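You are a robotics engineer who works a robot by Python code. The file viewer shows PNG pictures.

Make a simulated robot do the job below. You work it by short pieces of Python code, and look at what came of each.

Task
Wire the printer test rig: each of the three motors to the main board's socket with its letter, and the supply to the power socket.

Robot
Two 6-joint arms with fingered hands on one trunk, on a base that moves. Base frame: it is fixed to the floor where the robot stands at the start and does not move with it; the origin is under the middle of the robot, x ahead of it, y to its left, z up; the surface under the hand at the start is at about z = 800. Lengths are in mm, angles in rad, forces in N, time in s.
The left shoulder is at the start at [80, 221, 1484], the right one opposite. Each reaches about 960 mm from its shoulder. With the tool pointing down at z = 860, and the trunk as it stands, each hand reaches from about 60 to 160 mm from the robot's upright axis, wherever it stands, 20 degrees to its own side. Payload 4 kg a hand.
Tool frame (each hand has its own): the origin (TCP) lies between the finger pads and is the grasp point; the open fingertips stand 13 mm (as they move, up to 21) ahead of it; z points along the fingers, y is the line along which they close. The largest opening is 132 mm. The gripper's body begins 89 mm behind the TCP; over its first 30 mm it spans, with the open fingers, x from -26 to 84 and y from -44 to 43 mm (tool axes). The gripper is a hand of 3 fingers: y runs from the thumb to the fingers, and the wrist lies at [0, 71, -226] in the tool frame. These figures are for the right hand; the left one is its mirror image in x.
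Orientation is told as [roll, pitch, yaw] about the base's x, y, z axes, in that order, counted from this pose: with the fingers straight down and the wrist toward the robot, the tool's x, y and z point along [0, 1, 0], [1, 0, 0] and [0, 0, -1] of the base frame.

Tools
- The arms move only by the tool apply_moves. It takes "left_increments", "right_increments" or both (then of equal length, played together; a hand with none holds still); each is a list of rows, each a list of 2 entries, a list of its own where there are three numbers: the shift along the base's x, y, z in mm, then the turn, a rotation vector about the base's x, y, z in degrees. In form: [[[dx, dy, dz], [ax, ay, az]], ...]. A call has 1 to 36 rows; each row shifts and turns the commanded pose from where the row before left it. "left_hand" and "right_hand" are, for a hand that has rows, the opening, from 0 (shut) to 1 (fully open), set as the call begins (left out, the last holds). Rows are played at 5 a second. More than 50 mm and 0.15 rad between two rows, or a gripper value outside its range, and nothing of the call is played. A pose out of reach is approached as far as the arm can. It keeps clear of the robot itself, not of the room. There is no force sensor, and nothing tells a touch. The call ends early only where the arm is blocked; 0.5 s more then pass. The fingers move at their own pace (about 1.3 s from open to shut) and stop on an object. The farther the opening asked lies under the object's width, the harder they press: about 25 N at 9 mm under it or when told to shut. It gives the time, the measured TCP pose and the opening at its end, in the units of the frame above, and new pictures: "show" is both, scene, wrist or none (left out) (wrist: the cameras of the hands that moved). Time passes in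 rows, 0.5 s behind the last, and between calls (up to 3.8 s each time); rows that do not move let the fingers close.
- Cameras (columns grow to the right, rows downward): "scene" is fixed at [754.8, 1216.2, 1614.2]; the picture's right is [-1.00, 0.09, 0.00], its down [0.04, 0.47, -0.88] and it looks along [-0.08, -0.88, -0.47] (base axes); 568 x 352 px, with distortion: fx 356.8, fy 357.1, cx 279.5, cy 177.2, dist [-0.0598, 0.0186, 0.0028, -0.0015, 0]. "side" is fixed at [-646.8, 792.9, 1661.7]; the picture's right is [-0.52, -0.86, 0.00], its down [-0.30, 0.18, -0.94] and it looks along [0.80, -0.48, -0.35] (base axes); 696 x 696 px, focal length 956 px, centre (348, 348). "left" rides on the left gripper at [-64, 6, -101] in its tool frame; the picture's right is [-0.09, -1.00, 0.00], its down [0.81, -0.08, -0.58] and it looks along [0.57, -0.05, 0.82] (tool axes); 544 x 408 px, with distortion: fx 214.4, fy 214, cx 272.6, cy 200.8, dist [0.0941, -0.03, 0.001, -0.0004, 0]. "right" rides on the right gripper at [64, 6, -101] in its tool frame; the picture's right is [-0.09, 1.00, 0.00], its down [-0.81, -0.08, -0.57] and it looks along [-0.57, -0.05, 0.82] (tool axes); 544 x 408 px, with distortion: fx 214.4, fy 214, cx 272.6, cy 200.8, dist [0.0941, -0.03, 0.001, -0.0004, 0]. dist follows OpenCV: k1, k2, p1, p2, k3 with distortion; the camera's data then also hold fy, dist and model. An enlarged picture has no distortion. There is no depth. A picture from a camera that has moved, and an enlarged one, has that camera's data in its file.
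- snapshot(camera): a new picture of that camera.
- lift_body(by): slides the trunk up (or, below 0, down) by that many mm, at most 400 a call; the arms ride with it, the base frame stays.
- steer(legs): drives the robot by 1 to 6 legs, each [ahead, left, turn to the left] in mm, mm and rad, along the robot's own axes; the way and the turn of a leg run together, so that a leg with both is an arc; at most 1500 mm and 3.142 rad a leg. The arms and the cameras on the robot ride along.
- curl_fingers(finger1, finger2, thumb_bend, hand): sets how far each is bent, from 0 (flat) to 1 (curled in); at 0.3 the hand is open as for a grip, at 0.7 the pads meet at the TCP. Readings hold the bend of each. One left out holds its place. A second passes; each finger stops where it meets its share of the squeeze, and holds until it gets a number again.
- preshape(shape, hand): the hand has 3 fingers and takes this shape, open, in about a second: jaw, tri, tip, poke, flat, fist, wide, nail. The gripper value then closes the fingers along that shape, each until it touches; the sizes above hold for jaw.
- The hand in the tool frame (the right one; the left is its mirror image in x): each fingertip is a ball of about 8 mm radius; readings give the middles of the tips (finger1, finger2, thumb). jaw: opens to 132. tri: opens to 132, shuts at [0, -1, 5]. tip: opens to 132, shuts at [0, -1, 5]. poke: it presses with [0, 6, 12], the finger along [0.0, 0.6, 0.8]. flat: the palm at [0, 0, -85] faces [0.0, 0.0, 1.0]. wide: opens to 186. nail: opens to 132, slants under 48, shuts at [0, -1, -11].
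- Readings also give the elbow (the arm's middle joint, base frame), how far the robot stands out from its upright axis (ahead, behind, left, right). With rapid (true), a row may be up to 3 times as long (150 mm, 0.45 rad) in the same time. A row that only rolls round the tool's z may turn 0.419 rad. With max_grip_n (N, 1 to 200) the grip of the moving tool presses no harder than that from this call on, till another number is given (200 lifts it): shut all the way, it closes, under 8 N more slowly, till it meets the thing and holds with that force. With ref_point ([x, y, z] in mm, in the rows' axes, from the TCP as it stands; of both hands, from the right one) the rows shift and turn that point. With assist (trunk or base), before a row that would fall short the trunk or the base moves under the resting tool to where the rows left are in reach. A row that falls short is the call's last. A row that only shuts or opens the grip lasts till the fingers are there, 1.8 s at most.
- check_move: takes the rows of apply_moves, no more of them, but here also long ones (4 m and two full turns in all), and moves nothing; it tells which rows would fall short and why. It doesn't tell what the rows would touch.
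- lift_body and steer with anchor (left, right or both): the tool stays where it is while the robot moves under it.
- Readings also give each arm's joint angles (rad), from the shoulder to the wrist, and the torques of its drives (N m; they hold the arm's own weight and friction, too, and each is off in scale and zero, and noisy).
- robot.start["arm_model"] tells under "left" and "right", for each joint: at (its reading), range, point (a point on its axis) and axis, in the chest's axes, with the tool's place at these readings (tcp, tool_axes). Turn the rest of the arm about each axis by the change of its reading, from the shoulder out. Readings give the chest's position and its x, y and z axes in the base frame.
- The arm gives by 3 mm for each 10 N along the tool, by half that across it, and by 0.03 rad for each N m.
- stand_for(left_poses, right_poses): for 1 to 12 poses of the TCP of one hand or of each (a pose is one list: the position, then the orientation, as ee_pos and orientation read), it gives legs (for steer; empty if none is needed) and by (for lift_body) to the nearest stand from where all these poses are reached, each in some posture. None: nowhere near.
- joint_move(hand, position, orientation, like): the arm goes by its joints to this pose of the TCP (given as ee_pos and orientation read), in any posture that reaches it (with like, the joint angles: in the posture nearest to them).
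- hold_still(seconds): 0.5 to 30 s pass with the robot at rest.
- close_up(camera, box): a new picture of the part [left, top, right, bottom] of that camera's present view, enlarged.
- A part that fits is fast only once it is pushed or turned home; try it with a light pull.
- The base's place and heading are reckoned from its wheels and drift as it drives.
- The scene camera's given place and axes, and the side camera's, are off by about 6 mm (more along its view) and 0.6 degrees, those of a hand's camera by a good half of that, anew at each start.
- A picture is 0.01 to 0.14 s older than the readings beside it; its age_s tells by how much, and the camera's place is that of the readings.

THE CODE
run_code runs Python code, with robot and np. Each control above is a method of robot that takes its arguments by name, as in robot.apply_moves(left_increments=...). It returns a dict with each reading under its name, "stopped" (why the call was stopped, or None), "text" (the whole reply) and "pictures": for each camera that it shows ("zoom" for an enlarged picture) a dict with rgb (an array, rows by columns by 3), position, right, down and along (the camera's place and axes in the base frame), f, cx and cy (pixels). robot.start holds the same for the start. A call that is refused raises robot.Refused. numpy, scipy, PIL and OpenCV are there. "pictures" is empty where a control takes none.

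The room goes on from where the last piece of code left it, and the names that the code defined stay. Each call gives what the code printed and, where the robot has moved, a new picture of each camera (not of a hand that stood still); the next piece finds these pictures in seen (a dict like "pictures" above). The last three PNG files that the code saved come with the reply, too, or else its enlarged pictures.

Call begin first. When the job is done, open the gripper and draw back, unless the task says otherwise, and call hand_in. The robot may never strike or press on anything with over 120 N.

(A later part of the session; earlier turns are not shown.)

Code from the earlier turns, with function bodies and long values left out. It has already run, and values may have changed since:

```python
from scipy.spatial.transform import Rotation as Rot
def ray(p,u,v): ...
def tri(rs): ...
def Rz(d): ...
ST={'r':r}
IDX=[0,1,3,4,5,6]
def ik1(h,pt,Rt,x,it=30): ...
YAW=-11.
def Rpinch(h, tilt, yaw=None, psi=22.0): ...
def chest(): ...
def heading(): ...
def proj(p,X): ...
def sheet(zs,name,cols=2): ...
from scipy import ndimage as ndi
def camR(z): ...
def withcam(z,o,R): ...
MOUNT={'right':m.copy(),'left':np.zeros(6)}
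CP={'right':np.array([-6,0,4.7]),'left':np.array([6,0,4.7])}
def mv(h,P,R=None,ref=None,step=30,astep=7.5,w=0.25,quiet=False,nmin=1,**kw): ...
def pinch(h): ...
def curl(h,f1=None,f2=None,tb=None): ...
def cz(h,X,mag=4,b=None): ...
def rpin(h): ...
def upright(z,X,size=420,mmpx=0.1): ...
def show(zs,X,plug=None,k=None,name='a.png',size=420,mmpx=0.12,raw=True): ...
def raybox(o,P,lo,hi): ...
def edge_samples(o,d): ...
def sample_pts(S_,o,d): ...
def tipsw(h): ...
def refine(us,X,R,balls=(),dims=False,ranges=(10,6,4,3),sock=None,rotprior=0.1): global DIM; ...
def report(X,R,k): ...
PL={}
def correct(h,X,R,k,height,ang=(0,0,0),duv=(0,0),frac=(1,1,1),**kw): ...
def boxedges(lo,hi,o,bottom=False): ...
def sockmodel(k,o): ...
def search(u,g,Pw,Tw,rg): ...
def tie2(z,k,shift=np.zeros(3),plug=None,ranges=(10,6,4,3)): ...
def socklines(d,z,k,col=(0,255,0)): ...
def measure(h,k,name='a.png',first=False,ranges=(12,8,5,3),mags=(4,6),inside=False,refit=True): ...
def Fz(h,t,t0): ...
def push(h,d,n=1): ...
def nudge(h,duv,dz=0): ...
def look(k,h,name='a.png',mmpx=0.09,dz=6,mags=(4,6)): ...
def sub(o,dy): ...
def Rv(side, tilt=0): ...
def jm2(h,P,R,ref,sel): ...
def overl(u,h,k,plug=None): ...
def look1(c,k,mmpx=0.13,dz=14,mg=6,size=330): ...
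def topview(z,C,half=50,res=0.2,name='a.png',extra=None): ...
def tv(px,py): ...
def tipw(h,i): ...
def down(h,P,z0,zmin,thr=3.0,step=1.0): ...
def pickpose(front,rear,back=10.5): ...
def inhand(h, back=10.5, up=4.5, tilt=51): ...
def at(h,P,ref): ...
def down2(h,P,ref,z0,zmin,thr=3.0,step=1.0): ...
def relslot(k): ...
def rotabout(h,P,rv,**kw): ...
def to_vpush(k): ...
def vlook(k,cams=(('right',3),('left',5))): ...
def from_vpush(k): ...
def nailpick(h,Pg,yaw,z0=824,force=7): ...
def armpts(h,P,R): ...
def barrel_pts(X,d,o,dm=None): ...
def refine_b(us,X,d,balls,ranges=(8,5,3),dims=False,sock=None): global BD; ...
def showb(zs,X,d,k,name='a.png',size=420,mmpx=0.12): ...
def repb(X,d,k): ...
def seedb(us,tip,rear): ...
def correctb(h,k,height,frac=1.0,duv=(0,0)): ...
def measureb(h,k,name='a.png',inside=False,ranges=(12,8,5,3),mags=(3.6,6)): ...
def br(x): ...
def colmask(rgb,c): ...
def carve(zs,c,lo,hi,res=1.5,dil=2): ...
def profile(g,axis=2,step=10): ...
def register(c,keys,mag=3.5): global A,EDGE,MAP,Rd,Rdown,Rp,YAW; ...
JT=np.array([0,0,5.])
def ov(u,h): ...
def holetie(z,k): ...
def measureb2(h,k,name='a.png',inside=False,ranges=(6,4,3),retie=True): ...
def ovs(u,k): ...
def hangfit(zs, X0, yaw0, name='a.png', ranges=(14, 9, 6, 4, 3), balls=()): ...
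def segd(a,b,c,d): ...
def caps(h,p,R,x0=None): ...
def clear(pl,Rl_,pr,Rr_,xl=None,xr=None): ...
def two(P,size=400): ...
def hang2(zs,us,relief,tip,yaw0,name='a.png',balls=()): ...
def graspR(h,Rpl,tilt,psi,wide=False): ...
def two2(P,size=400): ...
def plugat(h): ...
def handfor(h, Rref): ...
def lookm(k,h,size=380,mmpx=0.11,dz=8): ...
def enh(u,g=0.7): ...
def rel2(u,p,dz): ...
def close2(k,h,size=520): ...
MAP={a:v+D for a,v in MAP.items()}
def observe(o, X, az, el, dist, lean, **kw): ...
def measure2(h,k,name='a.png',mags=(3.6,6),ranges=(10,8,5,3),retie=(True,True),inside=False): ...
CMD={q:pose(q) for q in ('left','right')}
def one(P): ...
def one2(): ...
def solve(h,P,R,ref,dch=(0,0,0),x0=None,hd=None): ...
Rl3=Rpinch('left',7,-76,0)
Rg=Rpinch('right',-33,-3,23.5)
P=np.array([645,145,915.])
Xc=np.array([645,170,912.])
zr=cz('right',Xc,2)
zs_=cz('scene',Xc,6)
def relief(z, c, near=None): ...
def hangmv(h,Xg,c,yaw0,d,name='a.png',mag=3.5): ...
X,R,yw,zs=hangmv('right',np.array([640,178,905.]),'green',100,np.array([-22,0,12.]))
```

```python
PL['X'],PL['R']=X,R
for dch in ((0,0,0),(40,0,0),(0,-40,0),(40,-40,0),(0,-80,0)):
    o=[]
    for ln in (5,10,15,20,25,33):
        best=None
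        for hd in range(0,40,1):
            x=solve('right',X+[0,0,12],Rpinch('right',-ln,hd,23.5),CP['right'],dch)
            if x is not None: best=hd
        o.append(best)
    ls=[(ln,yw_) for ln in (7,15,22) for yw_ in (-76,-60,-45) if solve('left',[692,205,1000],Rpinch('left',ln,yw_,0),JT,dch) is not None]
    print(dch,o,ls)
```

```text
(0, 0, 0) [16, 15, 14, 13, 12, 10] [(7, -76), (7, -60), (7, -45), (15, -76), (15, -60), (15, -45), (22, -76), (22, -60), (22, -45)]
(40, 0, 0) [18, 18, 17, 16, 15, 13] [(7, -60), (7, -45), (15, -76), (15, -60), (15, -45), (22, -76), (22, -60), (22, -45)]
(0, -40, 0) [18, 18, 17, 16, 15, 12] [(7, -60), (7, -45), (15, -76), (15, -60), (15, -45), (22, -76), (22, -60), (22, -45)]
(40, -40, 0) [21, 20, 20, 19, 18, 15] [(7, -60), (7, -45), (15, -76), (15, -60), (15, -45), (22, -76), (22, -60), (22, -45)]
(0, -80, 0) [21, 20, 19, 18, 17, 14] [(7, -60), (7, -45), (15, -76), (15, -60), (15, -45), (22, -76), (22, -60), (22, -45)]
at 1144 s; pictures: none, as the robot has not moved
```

```python
Rl3=CMD['left'][1];ax=Rl3[:,0].copy();print(ax)
ref=np.array([0,0,-7.]);Pc=CMD['left'][0]+Rl3@ref
for a in (10,20,30):
    R_=Rot.from_rotvec(ax*np.radians(a)).as_matrix()@Rl3;print(a,solve('left',Pc,R_,ref))
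R_=Rot.from_rotvec(ax*np.radians(20)).as_matrix()@Rl3
if solve('left',Pc,R_,ref) is not None:
    mv('left',Pc,R_,ref=ref,astep=2.5);robot.hold_still(seconds=1.5)
    X,R,yw,zs=hangmv('right',X+[0,0,10],'green',100,np.array([22,0,-12.]))
```

```text
[-0.96 -0.24 -0.12]
10 [ 0.31  0.23  1.99  0.97 -1.94  1.97]
20 [ 0.39  0.21  1.94  1.16 -1.9   1.93]
30 [ 0.46  0.2   1.87  1.33 -1.87  1.88]
left pinch [ 687.23  199.58 1000.3 ] read-cmd [ 0.39 -0.05  0.66] q [0.386, 0.206, 0.0, 1.965, 1.154, -1.908, 1.941]
relief [646.08 176.79 911.58] [0.03, 0.03]
edges [134, 136] median res px 0.48 
X [645.69 174.53 890.03] normal yaw 115.8 axis [-0.04 -0.04 -1.  ]
at 1149 s; pictures: scene, right, left, side, a.png
```

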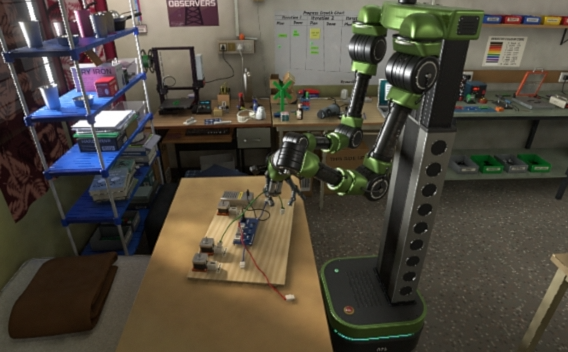

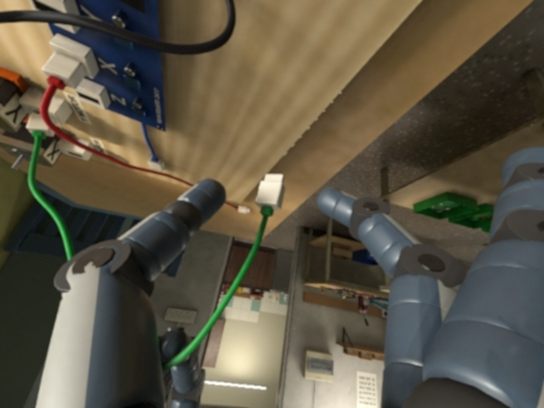

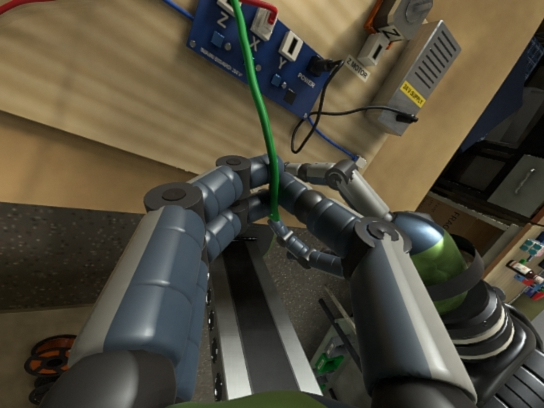

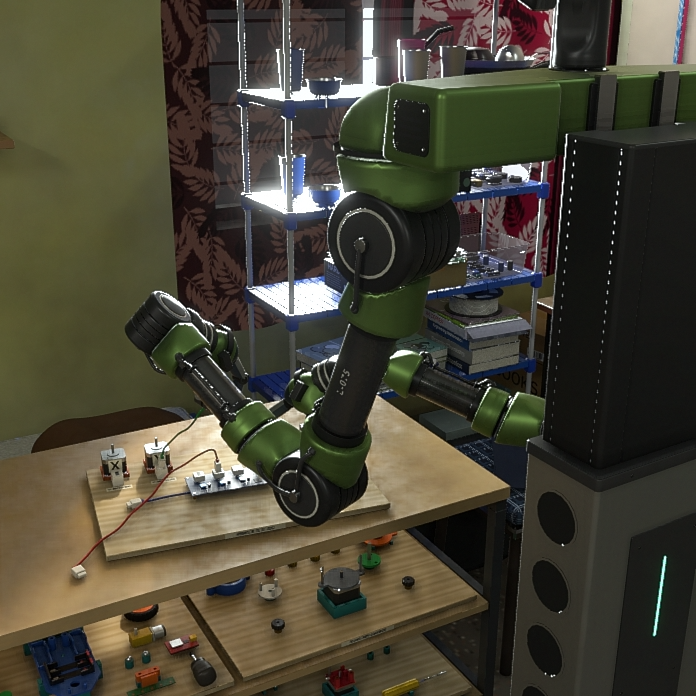

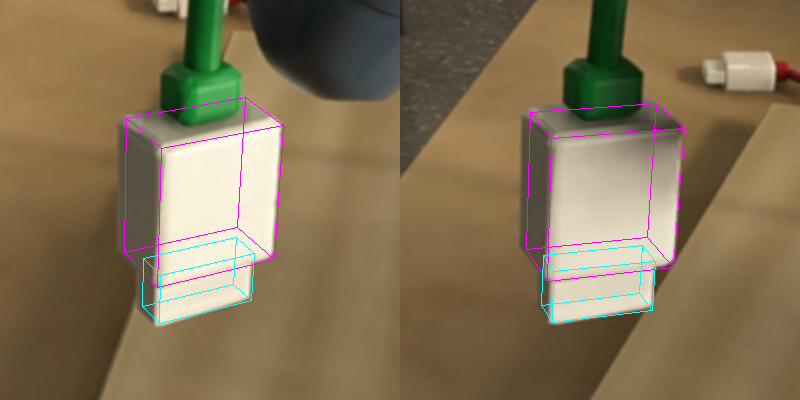

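```python
Rb=Rpinch('left',17,-76,0);ax=Rb[:,0].copy()
Rg=Rpinch('right',-28,10,23.5)
for a in (0,-10,-15,-20):
    R_=Rot.from_rotvec(ax*np.radians(a)).as_matrix()@Rb;print(a,clear(Pc-R_@ref,R_,X+[0,3,12]-Rg@CP['right'],Rg),clear(Pc-R_@ref,R_,*CMD['right'])[0])
R_=Rot.from_rotvec(ax*np.radians(-12)).as_matrix()@Rb
c=clear(Pc-R_@ref,R_,*CMD['right'])
if c[0]!='no ik' and c[0][0][0]>12:
    mv('left',Pc,R_,ref=ref,astep=2.5);robot.hold_still(seconds=1.5)
    X,R,yw,zs=hangmv('right',X+[0,0,10],'green',105,np.array([-22,0,0.]))
```

```text
0 ([(5, 'tip', 'palm'), (7, 'thumb', 'palm')], [0.22, 0.14, 2.13, 0.73, -1.87, 1.87], [-0.68, 0.25, 1.58, 0.3, -0.89, -2.95]) [(39, 'tip', 'thumb'), (45, 'thumb', 'palm')]
-10 ([(4, 'tip', 'palm'), (5, 'thumb', 'palm')], [0.11, 0.16, 2.14, 0.51, -1.89, 1.9], [-0.68, 0.25, 1.58, 0.3, -0.89, -2.95]) [(36, 'tip', 'thumb'), (40, 'thumb', 'thumb')]
-15 ([(4, 'thumb', 'palm'), (4, 'tip', 'palm')], [0.06, 0.17, 2.14, 0.4, -1.91, 1.91], [-0.68, 0.25, 1.58, 0.3, -0.89, -2.95]) [(35, 'tip', 'thumb'), (37, 'thumb', 'thumb')]
-20 ([(-3, 'palm', 'wrist'), (2, 'thumb', 'palm')], [0.01, 0.18, 2.12, 0.29, -1.92, 1.91], [-0.68, 0.25, 1.58, 0.3, -0.89, -2.95]) [(34, 'tip', 'thumb'), (35, 'thumb', 'thumb')]
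left pinch [688.04 206.37 999.29] read-cmd [1.15 0.02 0.88] q [0.093, 0.157, 0.0, 2.159, 0.466, -1.904, 1.904]
relief [652.01 216.37 895.6 ] [0.38, 0.38]
edges [68, 106] median res px 0.26 
X [651.69 229.64 866.88] normal yaw 88.7 axis [ 0.   -0.13 -0.99]
at 1155 s; pictures: scene, right, left, side, a.png
```

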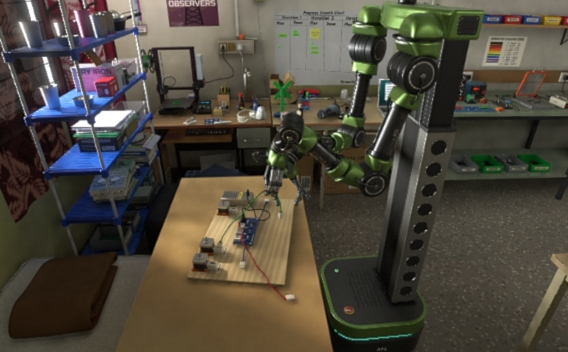

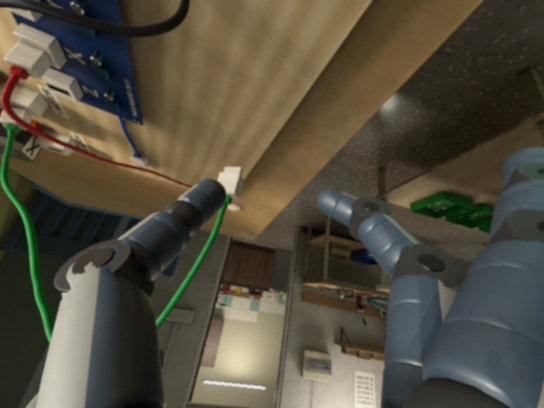

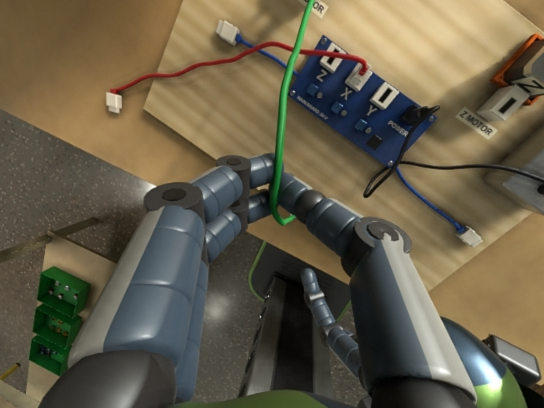

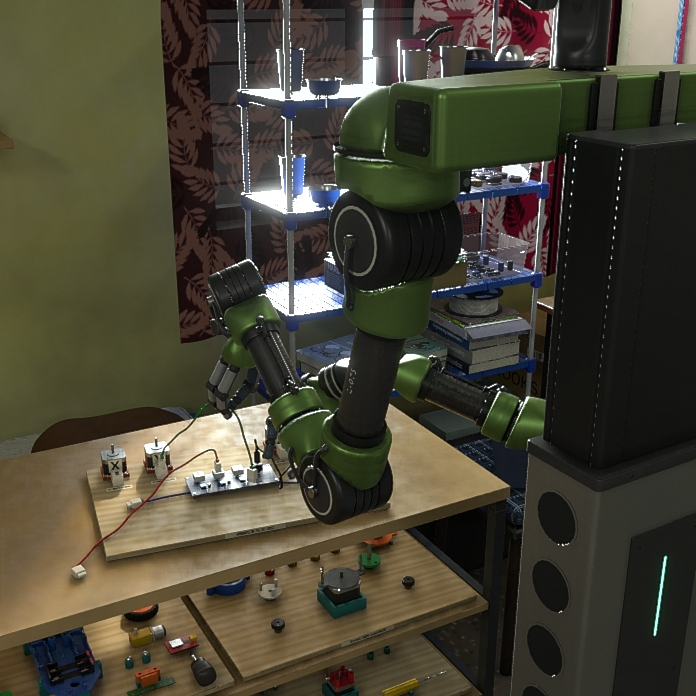

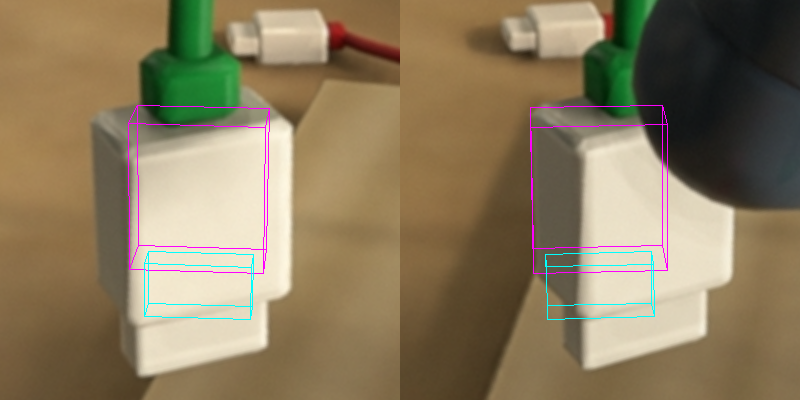

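```python
Rl4=Rot.from_rotvec(Rl3[:,0]*np.radians(8)).as_matrix()@Rl3
Xg=np.array([647,177,890.])
for yw_ in (-60,-90,-120):
  for ln in (30,45):
    Rw=Rpinch('right',-ln,yw_,30);print(yw_,ln,clear(Pc-Rl4@ref,Rl4,Xg+[0,0,10]-Rw@CP['right'],Rw,xr=np.array([-.7,.1,1.8,-.5,-1.3,-1.6])))
```

```text
-60 30 ([(4, 'fore', 'wrist'), (7, 'fore', 'fore')], [0.29, 0.23, 2.0, 0.93, -1.95, 1.97], [-1.04, 0.28, 1.5, -0.97, -1.38, -1.42])
-60 45 ([(17, 'fore', 'wrist'), (20, 'fore', 'fore')], [0.29, 0.23, 2.0, 0.93, -1.95, 1.97], [-1.09, 0.18, 1.52, -1.18, -1.25, -1.12])
-90 30 ([(-53, 'fore', 'wrist'), (-50, 'fore', 'fore')], [0.29, 0.23, 2.0, 0.93, -1.95, 1.97], [-1.1, 0.51, 1.16, -1.05, -1.81, -1.02])
-90 45 ([(-41, 'fore', 'fore'), (-40, 'fore', 'wrist')], [0.29, 0.23, 2.0, 0.93, -1.95, 1.97], [-1.17, 0.46, 1.11, -1.24, -1.78, -0.8])
-120 30 ('no ik', False, True)
-120 45 ('no ik', False, True)
at 1155 s; pictures: none, as the robot has not moved
```

```python
for roll in (20,35,45):
  for yl in (-76,-55):
    Rb=Rpinch('left',3,yl,0);R_=Rot.from_rotvec(Rb[:,0]*np.radians(roll)).as_matrix()@Rb
    for ln in (25,40):
        o=[]
        for yw_ in (-62,-90,-105):
            Rw=Rpinch('right',-ln,yw_,30);c=clear(Pc-R_@ref,R_,Xg+[0,0,10]-Rw@CP['right'],Rw,xr=np.array([-1,.3,1.4,-1,-1.5,-1.2]));o.append(c[0][0] if c[0]!='no ik' else c)
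        print(roll,yl,ln,o)
```

```text
20 -76 25 [(15, 'fore', 'wrist'), (-43, 'fore', 'wrist'), (-54, 'fore', 'wrist')]
20 -76 40 [(22, 'fore', 'wrist'), (-47, 'fore', 'wrist'), (-50, 'fore', 'fore')]
20 -55 25 [(13, 'fore', 'wrist'), (-38, 'fore', 'wrist'), (-41, 'fore', 'wrist')]
20 -55 40 [(21, 'fore', 'wrist'), (-37, 'fore', 'wrist'), (-41, 'fore', 'fore')]
35 -76 25 [(38, 'fore', 'wrist'), (-20, 'fore', 'wrist'), (-40, 'fore', 'wrist')]
35 -76 40 [(38, 'fore', 'wrist'), (-37, 'fore', 'wrist'), (-52, 'fore', 'wrist')]
35 -55 25 [(37, 'fore', 'wrist'), (-19, 'fore', 'wrist'), (-35, 'fore', 'wrist')]
35 -55 40 [(38, 'fore', 'wrist'), (-30, 'fore', 'wrist'), (-38, 'fore', 'wrist')]
45 -76 25 [(42, 'tip', 'palm'), (-6, 'fore', 'wrist'), (-25, 'fore', 'wrist')]
45 -76 40 [(45, 'fore', 'wrist'), (-30, 'fore', 'wrist'), (-54, 'fore', 'wrist')]
45 -55 25 [(41, 'tip', 'palm'), (-5, 'fore', 'wrist'), (-23, 'fore', 'wrist')]
45 -55 40 [(47, 'fore', 'wrist'), (-25, 'fore', 'wrist'), (-45, 'fore', 'wrist')]
at 1155 s; pictures: none, as the robot has not moved
```

```python
def clear2(pl,Rl_,pr,Rr_,dch,xl=None,xr=None):
    d=np.array(dch,float);return clear(pl-d,Rl_,pr-d,Rr_,xl,xr)
for dch in ((0,0,0),(0,0,80),(0,100,0),(0,100,60),(-60,100,0)):
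  for roll in (0,30):
    Rb=Rpinch('left',3,-70,0);R_=Rot.from_rotvec(Rb[:,0]*np.radians(roll)).as_matrix()@Rb
    for ln in (30,60,75):
        o=[]
        for yw_ in (-62,-90,-105):
            Rw=Rpinch('right',-ln,yw_,30);c=clear2(Pc-R_@ref,R_,Xg+[0,0,10]-Rw@CP['right'],Rw,dch,xr=np.array([-1,.3,1.4,-1,-1.5,-1.2]));o.append(c[0][0] if c[0]!='no ik' else c)
        print(dch,roll,ln,o)
```

```text
(0, 0, 0) 0 30 [(-18, 'fore', 'wrist'), (-57, 'fore', 'wrist'), (-60, 'fore', 'fore')]
(0, 0, 0) 0 60 [(11, 'upper', 'wrist'), (-39, 'upper', 'fore'), (-63, 'fore', 'fore')]
(0, 0, 0) 0 75 [(51, 'upper', 'wrist'), (-11, 'upper', 'fore'), ('no ik', False, True)]
(0, 0, 0) 30 30 [(32, 'fore', 'wrist'), (-32, 'fore', 'wrist'), (-48, 'fore', 'wrist')]
(0, 0, 0) 30 60 [(38, 'upper', 'wrist'), (-13, 'upper', 'fore'), (-37, 'fore', 'fore')]
(0, 0, 0) 30 75 [(67, 'upper', 'wrist'), (4, 'upper', 'fore'), ('no ik', False, True)]
(0, 0, 80) 0 30 [(11, 'fore', 'wrist'), (-19, 'fore', 'fore'), (-45, 'fore', 'fore')]
(0, 0, 80) 0 60 [(68, 'upper', 'wrist'), ('no ik', False, True), ('no ik', False, True)]
(0, 0, 80) 0 75 [(79, 'tip', 'tip'), ('no ik', False, True), ('no ik', False, True)]
(0, 0, 80) 30 30 [(40, 'fore', 'wrist'), (-12, 'fore', 'wrist'), (-23, 'fore', 'fore')]
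(0, 0, 80) 30 60 [(80, 'tip', 'tip'), ('no ik', False, True), ('no ik', False, True)]
(0, 0, 80) 30 75 [(85, 'tip', 'tip'), ('no ik', False, True), ('no ik', False, True)]
(0, 100, 0) 0 30 [(26, 'fore', 'wrist'), (-41, 'fore', 'wrist'), (-46, 'fore', 'wrist')]
(0, 100, 0) 0 60 [(67, 'upper', 'wrist'), (-13, 'upper', 'wrist'), (-19, 'upper', 'fore')]
(0, 100, 0) 0 75 [(79, 'tip', 'tip'), (28, 'upper', 'wrist'), ('no ik', False, True)]
(0, 100, 0) 30 30 [(51, 'tip', 'palm'), (5, 'fore', 'wrist'), (-23, 'fore', 'wrist')]
(0, 100, 0) 30 60 [(80, 'tip', 'tip'), (20, 'fore', 'wrist'), (5, 'fore', 'wrist')]
(0, 100, 0) 30 75 [(85, 'tip', 'tip'), (50, 'upper', 'wrist'), ('no ik', False, True)]
(0, 100, 60) 0 30 [(41, 'fore', 'wrist'), (-11, 'fore', 'wrist'), (-15, 'fore', 'fore')]
(0, 100, 60) 0 60 [(73, 'tip', 'tip'), (40, 'upper', 'fore'), (18, 'upper', 'fore')]
(0, 100, 60) 0 75 [(79, 'tip', 'tip'), (69, 'upper', 'fore'), ('no ik', False, True)]
(0, 100, 60) 30 30 [(51, 'tip', 'palm'), (14, 'fore', 'wrist'), (-9, 'fore', 'wrist')]
(0, 100, 60) 30 60 [(80, 'tip', 'tip'), (57, 'fore', 'wrist'), (37, 'fore', 'fore')]
(0, 100, 60) 30 75 [(85, 'tip', 'tip'), (87, 'tip', 'tip'), ('no ik', False, True)]
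(-60, 100, 0) 0 30 [(30, 'fore', 'wrist'), (-29, 'fore', 'wrist'), (-32, 'fore', 'fore')]
(-60, 100, 0) 0 60 [(73, 'tip', 'tip'), (9, 'upper', 'wrist'), (-7, 'upper', 'fore')]
(-60, 100, 0) 0 75 [(79, 'tip', 'tip'), (48, 'upper', 'fore'), (12, 'upper', 'fore')]
(-60, 100, 0) 30 30 [(51, 'tip', 'palm'), (11, 'fore', 'wrist'), (-16, 'fore', 'wrist')]
(-60, 100, 0) 30 60 [(80, 'tip', 'tip'), (34, 'fore', 'wrist'), (18, 'fore', 'fore')]
(-60, 100, 0) 30 75 [(85, 'tip', 'tip'), (67, 'upper', 'fore'), (38, 'upper', 'fore')]
at 1155 s; pictures: none, as the robot has not moved
```

```python
mv('right',[625,125,915],step=15)
Rl4=Rot.from_rotvec(Rl3[:,0]*np.radians(15)).as_matrix()@Rl3
mv('left',Pc,Rl4,ref=ref,astep=2.5)
curl('right',0.55,0.0,0.55);curl('right',0.55,0.0,0.55)
CP['right']=np.array([6,0,4.7])
Rg=Rpinch('right',-24,27,-23.5)
for P in (Xg+[0,0,12],Xg+[12,-25,22]):print(clear(*CMD['left'],P-Rg@CP['right'],Rg))
print(solve('right',MAP['bY']+[0,0,12],Rpinch('right',-24,YAW,-23.5),CP['right']))
mv('right',[645,135,915],Rg,step=15);robot.hold_still(seconds=1)
zr=cz('right',Xg+[0,0,10],1.5);sheet([zr,cz('scene',Xg,6)],'a.png')
```

```text
right pinch [625.   124.77 914.93] read-cmd [-0.01 -0.91 -0.27] q [-0.66, 0.044, 0.0, 1.852, 0.131, -0.86, -2.674]
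left pinch [686.82 200.58 999.66] read-cmd [-0.49  0.18 -0.66] q [0.353, 0.209, 0.0, 1.993, 1.066, -1.925, 1.958]
right tips [[12.1, 54.9, 9.7], [-12.0, 87.0, -4.9], [-0.3, -34.5, 4.2]] [0.41, 0.18, 0.55]
right tips [[11.7, 32.2, 6.2], [-11.3, 101.7, -11.5], [-0.3, -34.5, 4.2]] [0.54, 0.0, 0.55]
([(-15, 'tip', 'palm'), (-10, 'thumb', 'palm')], [0.35, 0.22, 1.97, 1.07, -1.92, 1.95], [-0.76, 0.4, 1.46, -0.09, -1.24, -2.31])
([(0, 'tip', 'palm'), (5, 'thumb', 'palm')], [0.35, 0.22, 1.97, 1.07, -1.92, 1.95], [-0.71, 0.39, 1.52, -0.06, -1.27, -2.37])
[-0.65  0.65  0.89 -0.45 -1.08 -1.64]
right pinch [645.52 135.34 914.76] read-cmd [ 2.08  1.34 -0.93] q [-0.703, 0.319, 0.0, 1.632, -0.054, -1.311, -2.375]
at 1164 s; pictures: scene, right, left, side, a.png
```

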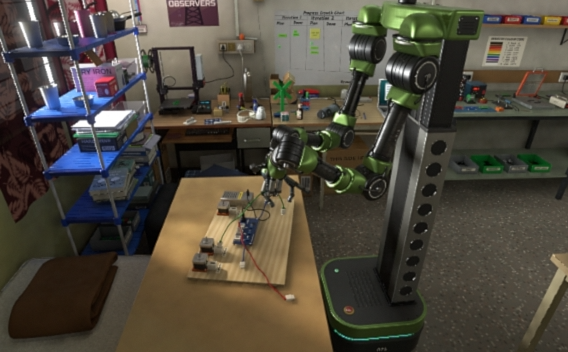

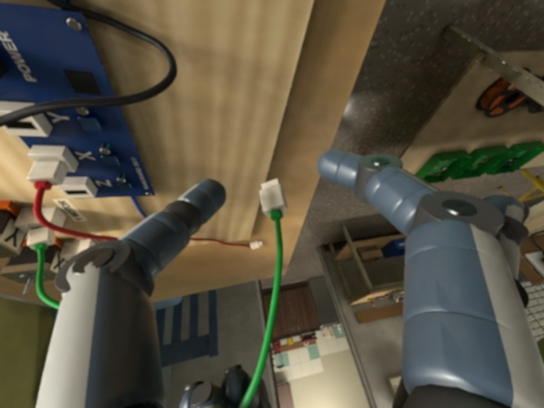

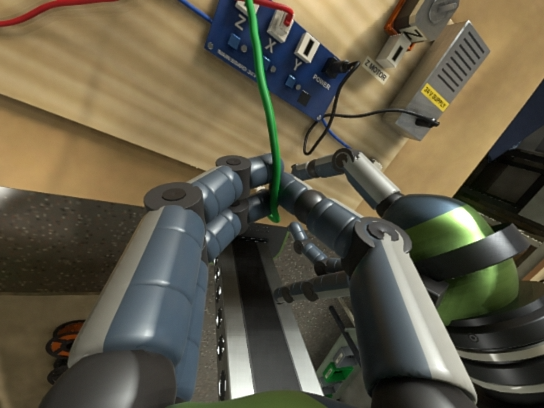

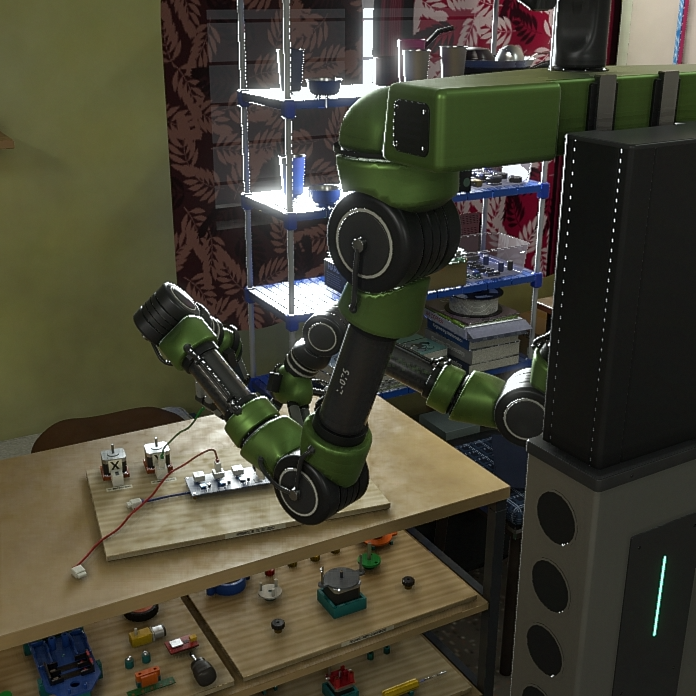

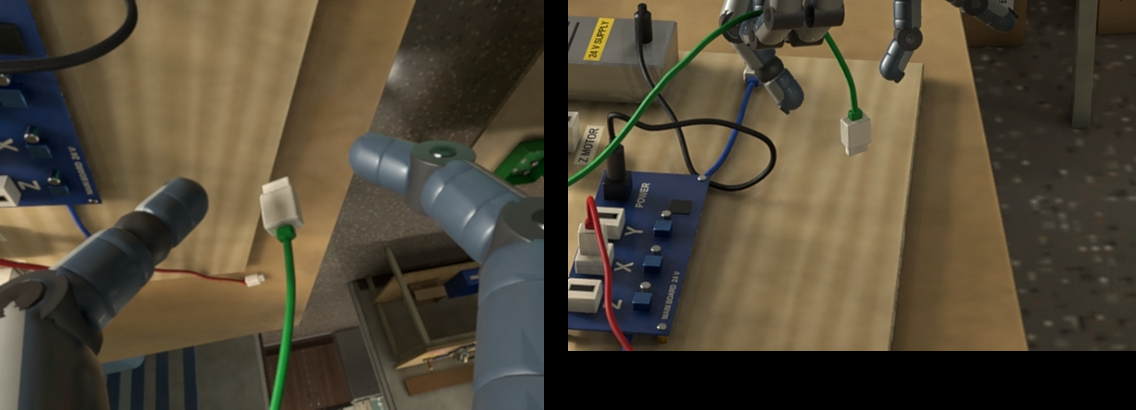

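```python
Rl5=Rot.from_rotvec(Rl3[:,0]*np.radians(30)).as_matrix()@Rl3
mv('left',Pc+[0,0,6],Rl5,ref=ref,astep=2.5);robot.hold_still(seconds=1)
X,R,yw,zs=hangmv('right',Xg+[0,0,14],'green',115,np.array([-14,-7,0.]))
for ln in (24,28,32,36):
    Rg=graspR('right',R,ln,-23.5);print(ln,clear(*CMD['left'],X-R[:,1]*12-Rg@CP['right'],Rg)[0])
```

```text
left pinch [ 687.78  197.89 1007.08] read-cmd [1.18 0.53 0.35] q [0.457, 0.197, 0.0, 1.904, 1.34, -1.873, 1.909]
relief [643.87 164.55 926.73] [0.08, 0.08]
edges [159, 155] median res px 0.41 
X [642.49 163.94 905.63] normal yaw 120.0 axis [-0.05 -0.05 -1.  ]
24 [(-9, 'tip', 'palm'), (-1, 'thumb', 'palm')]
28 [(-4, 'tip', 'palm'), (7, 'thumb', 'palm')]
32 [(2, 'tip', 'palm'), (14, 'thumb', 'palm')]
36 [(9, 'tip', 'palm'), (22, 'thumb', 'palm')]
at 1168 s; pictures: scene, right, left, side, a.png
```

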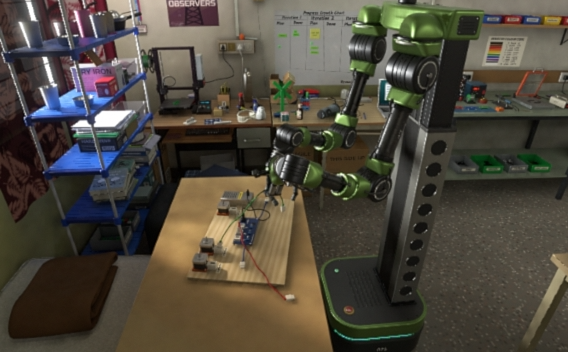

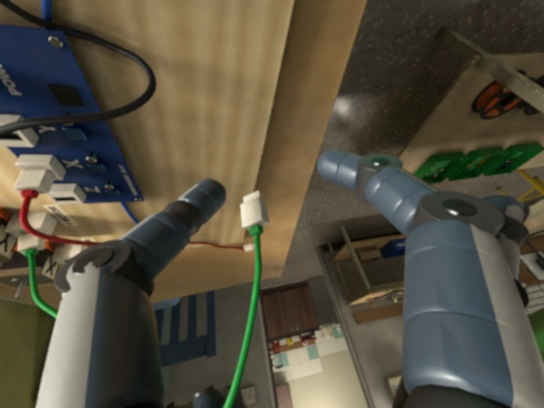

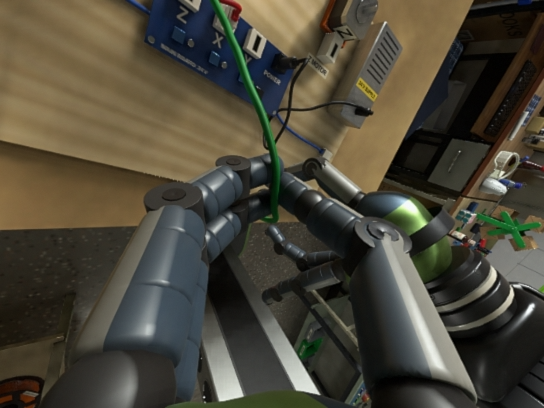

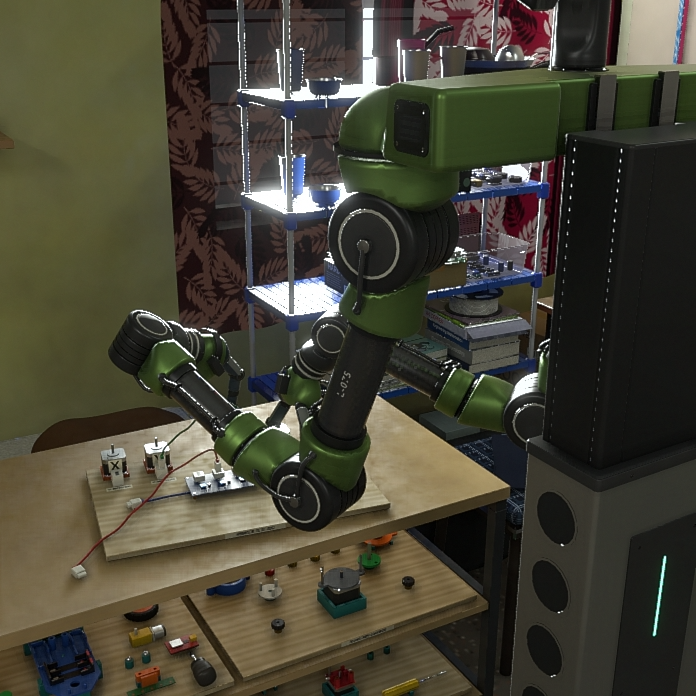

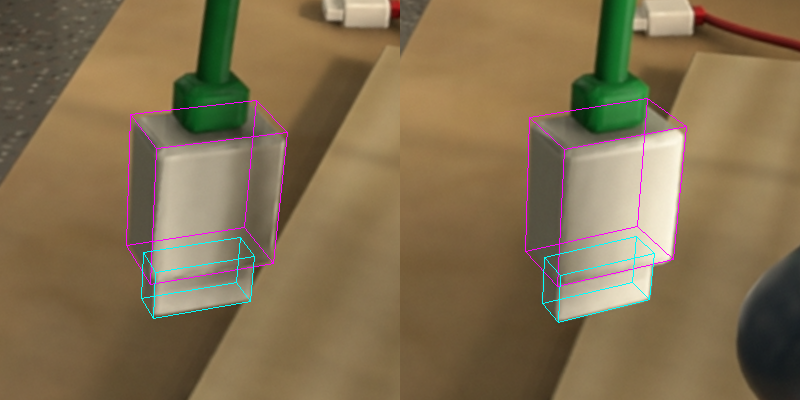

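```python
Rg=graspR('right',R,30,-23.5);Pg=X-R[:,1]*11
nv=R[:,2]*np.sign(R[1,2]);lv=np.cross(nv,[0,0,1.]);print(nv,lv)
zz=[]
for d in (-22*nv-16*lv+[0,0,-5],-22*nv+14*lv+[0,0,12]):
    mv('right',Pg+d,Rg,quiet=True,step=12);robot.hold_still(seconds=0.5);zz.append(cz('right',X+[0,0,9],3.5))
X2,R2,yw2=hangfit(zs+zz,X,120,'b.png',ranges=(14,9,6,4,3))
X,R=X2,R2;Rg=graspR('right',R,30,-23.5);Pg=X-R[:,1]*11
print(clear(*CMD['left'],Pg-Rg@CP['right'],Rg)[0])
mv('right',Pg,Rg,step=6)
curl('right',0.61,None,0.62)
zs=[cz('right',Pg,3),cz('scene',Pg,12)]
sheet([ov(upright(zs[0],Pg,500,0.16),'right'),upright(zs[1],Pg,500,0.2)['rgb']],'a.png')
```

```text
[-0.5   0.87 -0.01] [ 0.87  0.5  -0.  ]
edges [158, 161, 125, 143] median res px 0.61 
X [642.47 164.09 905.23] normal yaw 118.0 axis [-0.06 -0.05 -1.  ]
[(1, 'tip', 'palm'), (12, 'thumb', 'palm')]
right pinch [643.09 164.55 916.3 ] read-cmd [-0.08 -0.3   0.42] q [-0.702, 0.4, 0.0, 1.51, 0.042, -1.328, -2.354]
right tips [[12.4, 23.1, 5.1], [-12.2, 103.2, -11.6], [0.3, -23.5, 3.8]] [0.61, 0.0, 0.62]
at 1174 s; pictures: scene, right, side, b.png, a.png
```

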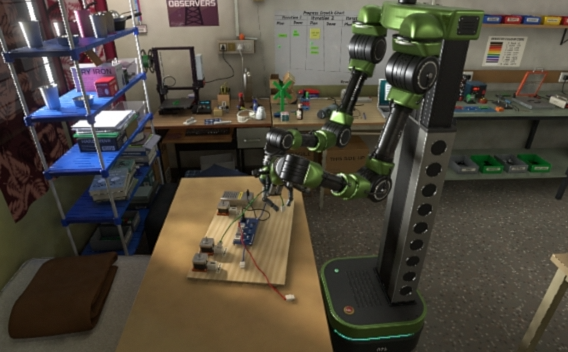

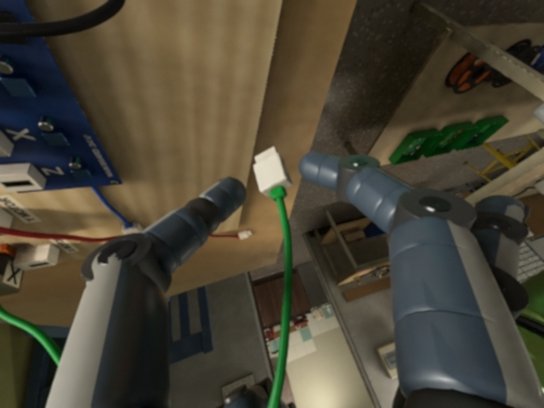

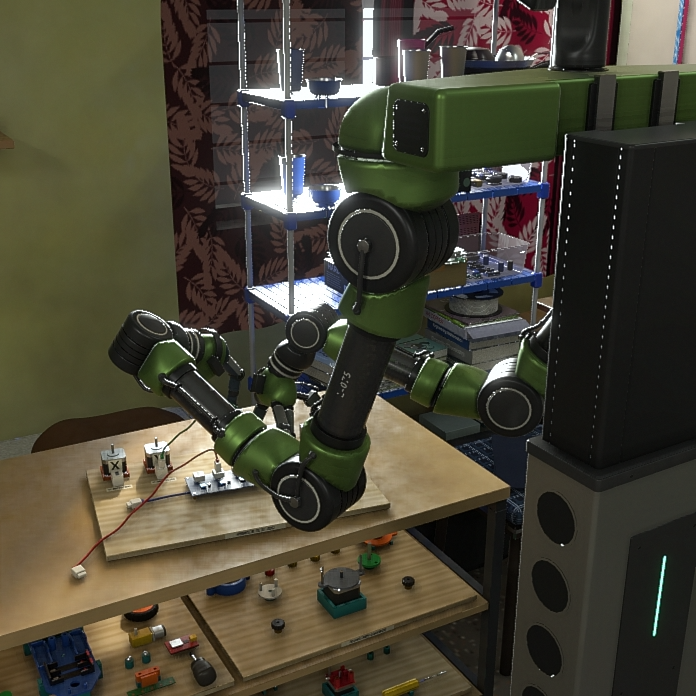

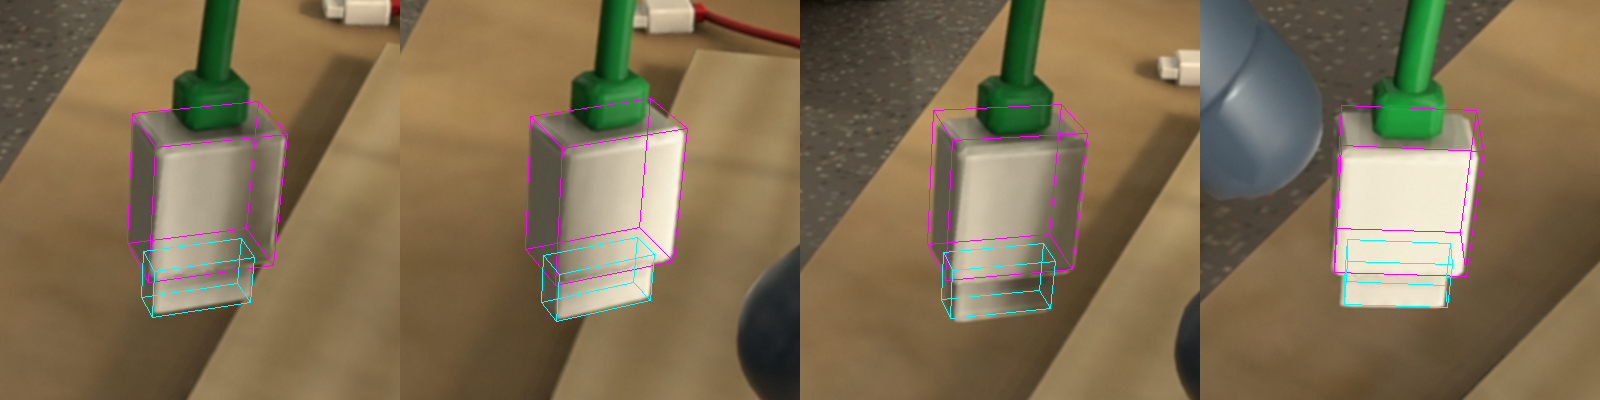

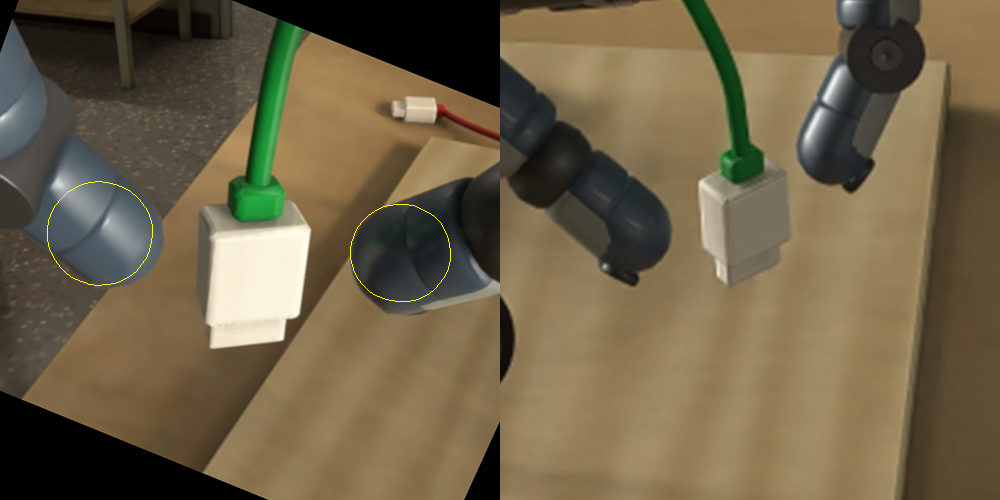

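```python
def reltips(h,us,fing,thumb,pts,fi):
    # us side by side; clicks in sheet pixels; ties every view on the two tips
    W=us[0]['rgb'].shape[1];T=tipsw(h);F_,T_=T[fi],T[2];out=[];shs=[]
    for i,u in enumerate(us):
        s=0
        for P,c in ((F_,fing[i]),(T_,thumb[i])):
            o,d=ray(u,c[0]-i*W,c[1]);s=s+(P-(o+d*((P-o)@d)))/2
        shs.append(s)
    for p in pts:
        rs=[]
        for i,u in enumerate(us):
            o,d=ray(u,p[i][0]-i*W,p[i][1]);rs.append((o+shs[i],d))
        Xp,e=tri(rs);out.append(Xp);ax=(T_-F_)/np.linalg.norm(T_-F_);n=np.cross([0,0,1.],ax);n/=np.linalg.norm(n)
        d=Xp-(F_+T_)/2;print('rel mid: along',(d@ax).round(2),'across',(d@n).round(2),'z',d[2].round(2),e)
    print('shifts',shs);return out,shs
us=[upright(zs[0],Pg,500,0.16),upright(zs[1],Pg,500,0.2)]
pts,shs=reltips('right',us,[(110,238),(838,146)],[(403,262),(631,231)],[[(256,198),(741,163)],[(246,340),(749,272)]],0)
print(MOUNT)
```

```text
rel mid: along -1.16 across 3.0 z 7.79 [0.28, 0.28]
rel mid: along 0.19 across 1.33 z -20.02 [0.12, 0.12]
shifts [array([-1.49, -0.5 , -0.01]), array([ -1.9 ,   6.71, -10.  ])]
{'right': array([-0.06, -1.57,  3.71,  0.  ,  0.  ,  0.  ]), 'left': array([0., 0., 0., 0., 0., 0.])}
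at 1174 s; pictures: none, as the robot has not moved
```

```python
T=tipsw('right');ax=(T[2]-T[0]);ax/=np.linalg.norm(ax);n=np.cross([0,0,1.],ax);n/=np.linalg.norm(n);print(ax,n)
mv('right',pinch('right')+2.4*n-0.7*ax+[0,0,-1.5],step=3)
curl('right',0.642,None,0.652)
Pg=pinch('right');zs=[cz('right',Pg,3),cz('scene',Pg,12)]
us=[upright(zs[0],Pg,600,0.11),upright(zs[1],Pg+[2,0,8],600,0.13)];sheet([ov(us[0],'right'),enh(us[1])],'a.png')
```

```text
[ 0.94  0.33 -0.12] [-0.33  0.94  0.  ]
right pinch [642.16 166.75 915.04] read-cmd [2.09 0.64 0.62] q [-0.707, 0.4, 0.0, 1.506, 0.038, -1.323, -2.349]
right tips [[12.1, 18.1, 5.3], [-12.2, 103.2, -11.6], [1.1, -17.8, 4.2]] [0.64, 0.0, 0.65]
at 1175 s; pictures: scene, right, side, a.png
```

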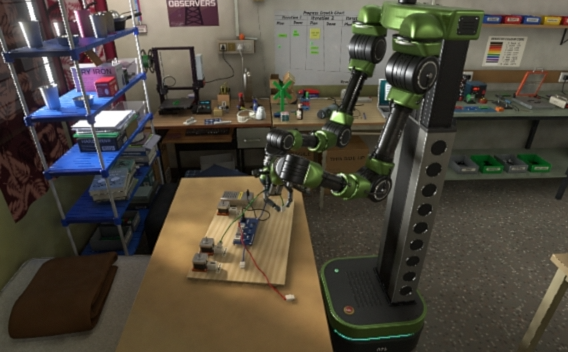

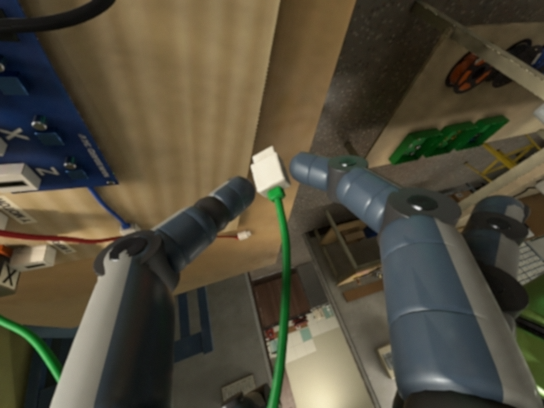

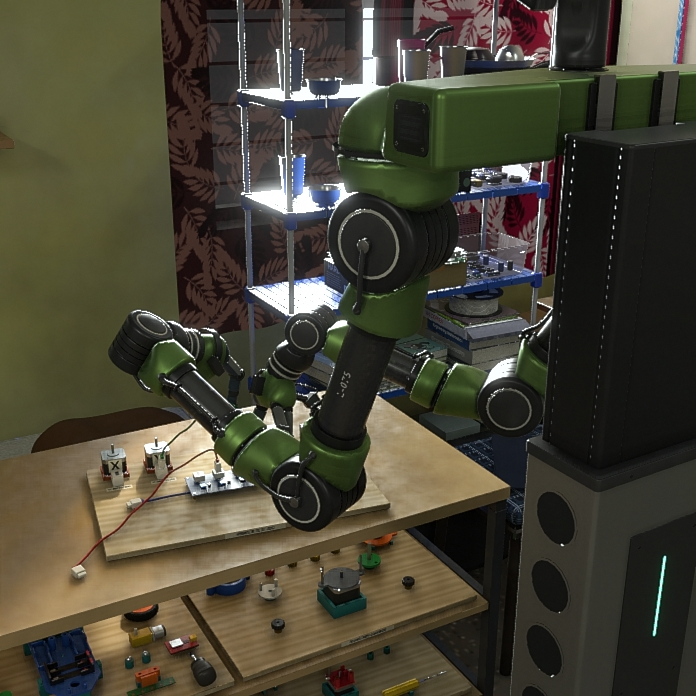

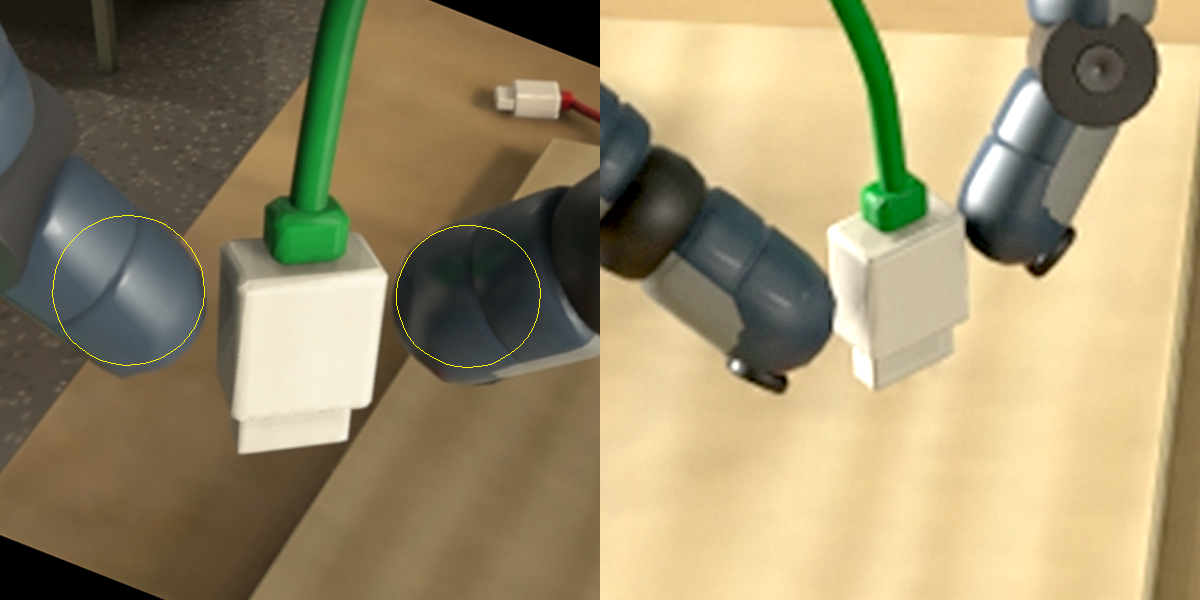

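```python
pts,shs=reltips('right',us,[(129,300),(1021,203)],[(464,308),(773,311)],[[(307,228),(894,202)],[(292,439),(902,365)]],0)
z2=[withcam(z,z['position']+s,camR(z)) for z,s in zip(zs,shs)]
X,R=refine([upright(z,pts[0]-[0,0,15],500,0.11) for z in z2],pts[0]+(pts[1]-pts[0])*21/27.8,R,[tipsw('right')[0],tipsw('right')[2]],ranges=(9,6,4,3),rotprior=0.2)
T=tipsw('right');print('tips in plug frame',R.T@(T[0]-X),R.T@(T[2]-X));show(z2,X+[0,0,8],(X,R),None,'a.png',400,0.12,raw=False);pass
```

```text
rel mid: along -0.12 across 0.72 z 9.17 [0.07, 0.07]
rel mid: along 0.58 across -1.46 z -18.26 [0.1, 0.1]
shifts [array([-0.41, -0.12,  0.03]), array([ -1.64,   6.78, -10.12])]
edges [152, 149] median res px 0.41 
tips in plug frame [ 18.44 -12.05  -2.66] [-18.77 -11.13   2.36]
at 1175 s; pictures: a.png
```

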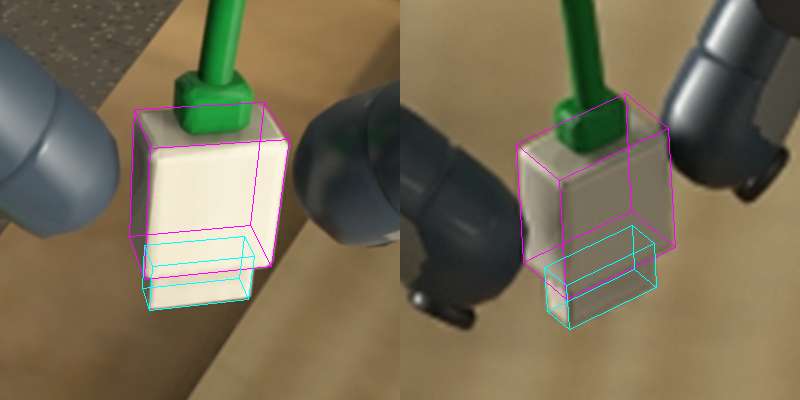

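```python
mv('right',pinch('right'),Rz(2)@CMD['right'][1],step=3)
curl('right',0.664,None,0.672)
curl('right',0.715,None,0.717)
Pg=pinch('right');zs=[cz('right',Pg,3),cz('scene',Pg,12)]
z2=[withcam(z,z['position']+s,camR(z)) for z,s in zip(zs,shs)]
X,R=refine([upright(z,X,500,0.11) for z in z2],X,R,[tipsw('right')[0],tipsw('right')[2]],ranges=(14,9,6,4,3),rotprior=0.2)
T=tipsw('right');print('tips in plug frame',R.T@(T[0]-X),R.T@(T[2]-X));show(z2,X+[0,0,8],(X,R),None,'a.png',450,0.12,raw=True);pass
```

```text
right pinch [642.5  166.86 915.23] read-cmd [1.4  0.44 0.77] q [-0.703, 0.405, 0.0, 1.497, 0.056, -1.325, -2.379]
right tips [[11.8, 13.8, 6.4], [-12.2, 103.2, -11.6], [-0.4, -13.6, 3.9]] [0.66, 0.0, 0.66]
right tips [[11.5, 15.2, 8.6], [-12.2, 103.2, -11.6], [0.4, -10.1, 5.6]] [0.65, 0.0, 0.7]
edges [88, 41] median res px 0.36 
tips in plug frame [13.66 -9.05 -6.11] [-13.3  -13.13  -0.72]
at 1178 s; pictures: scene, right, side, a.png
```

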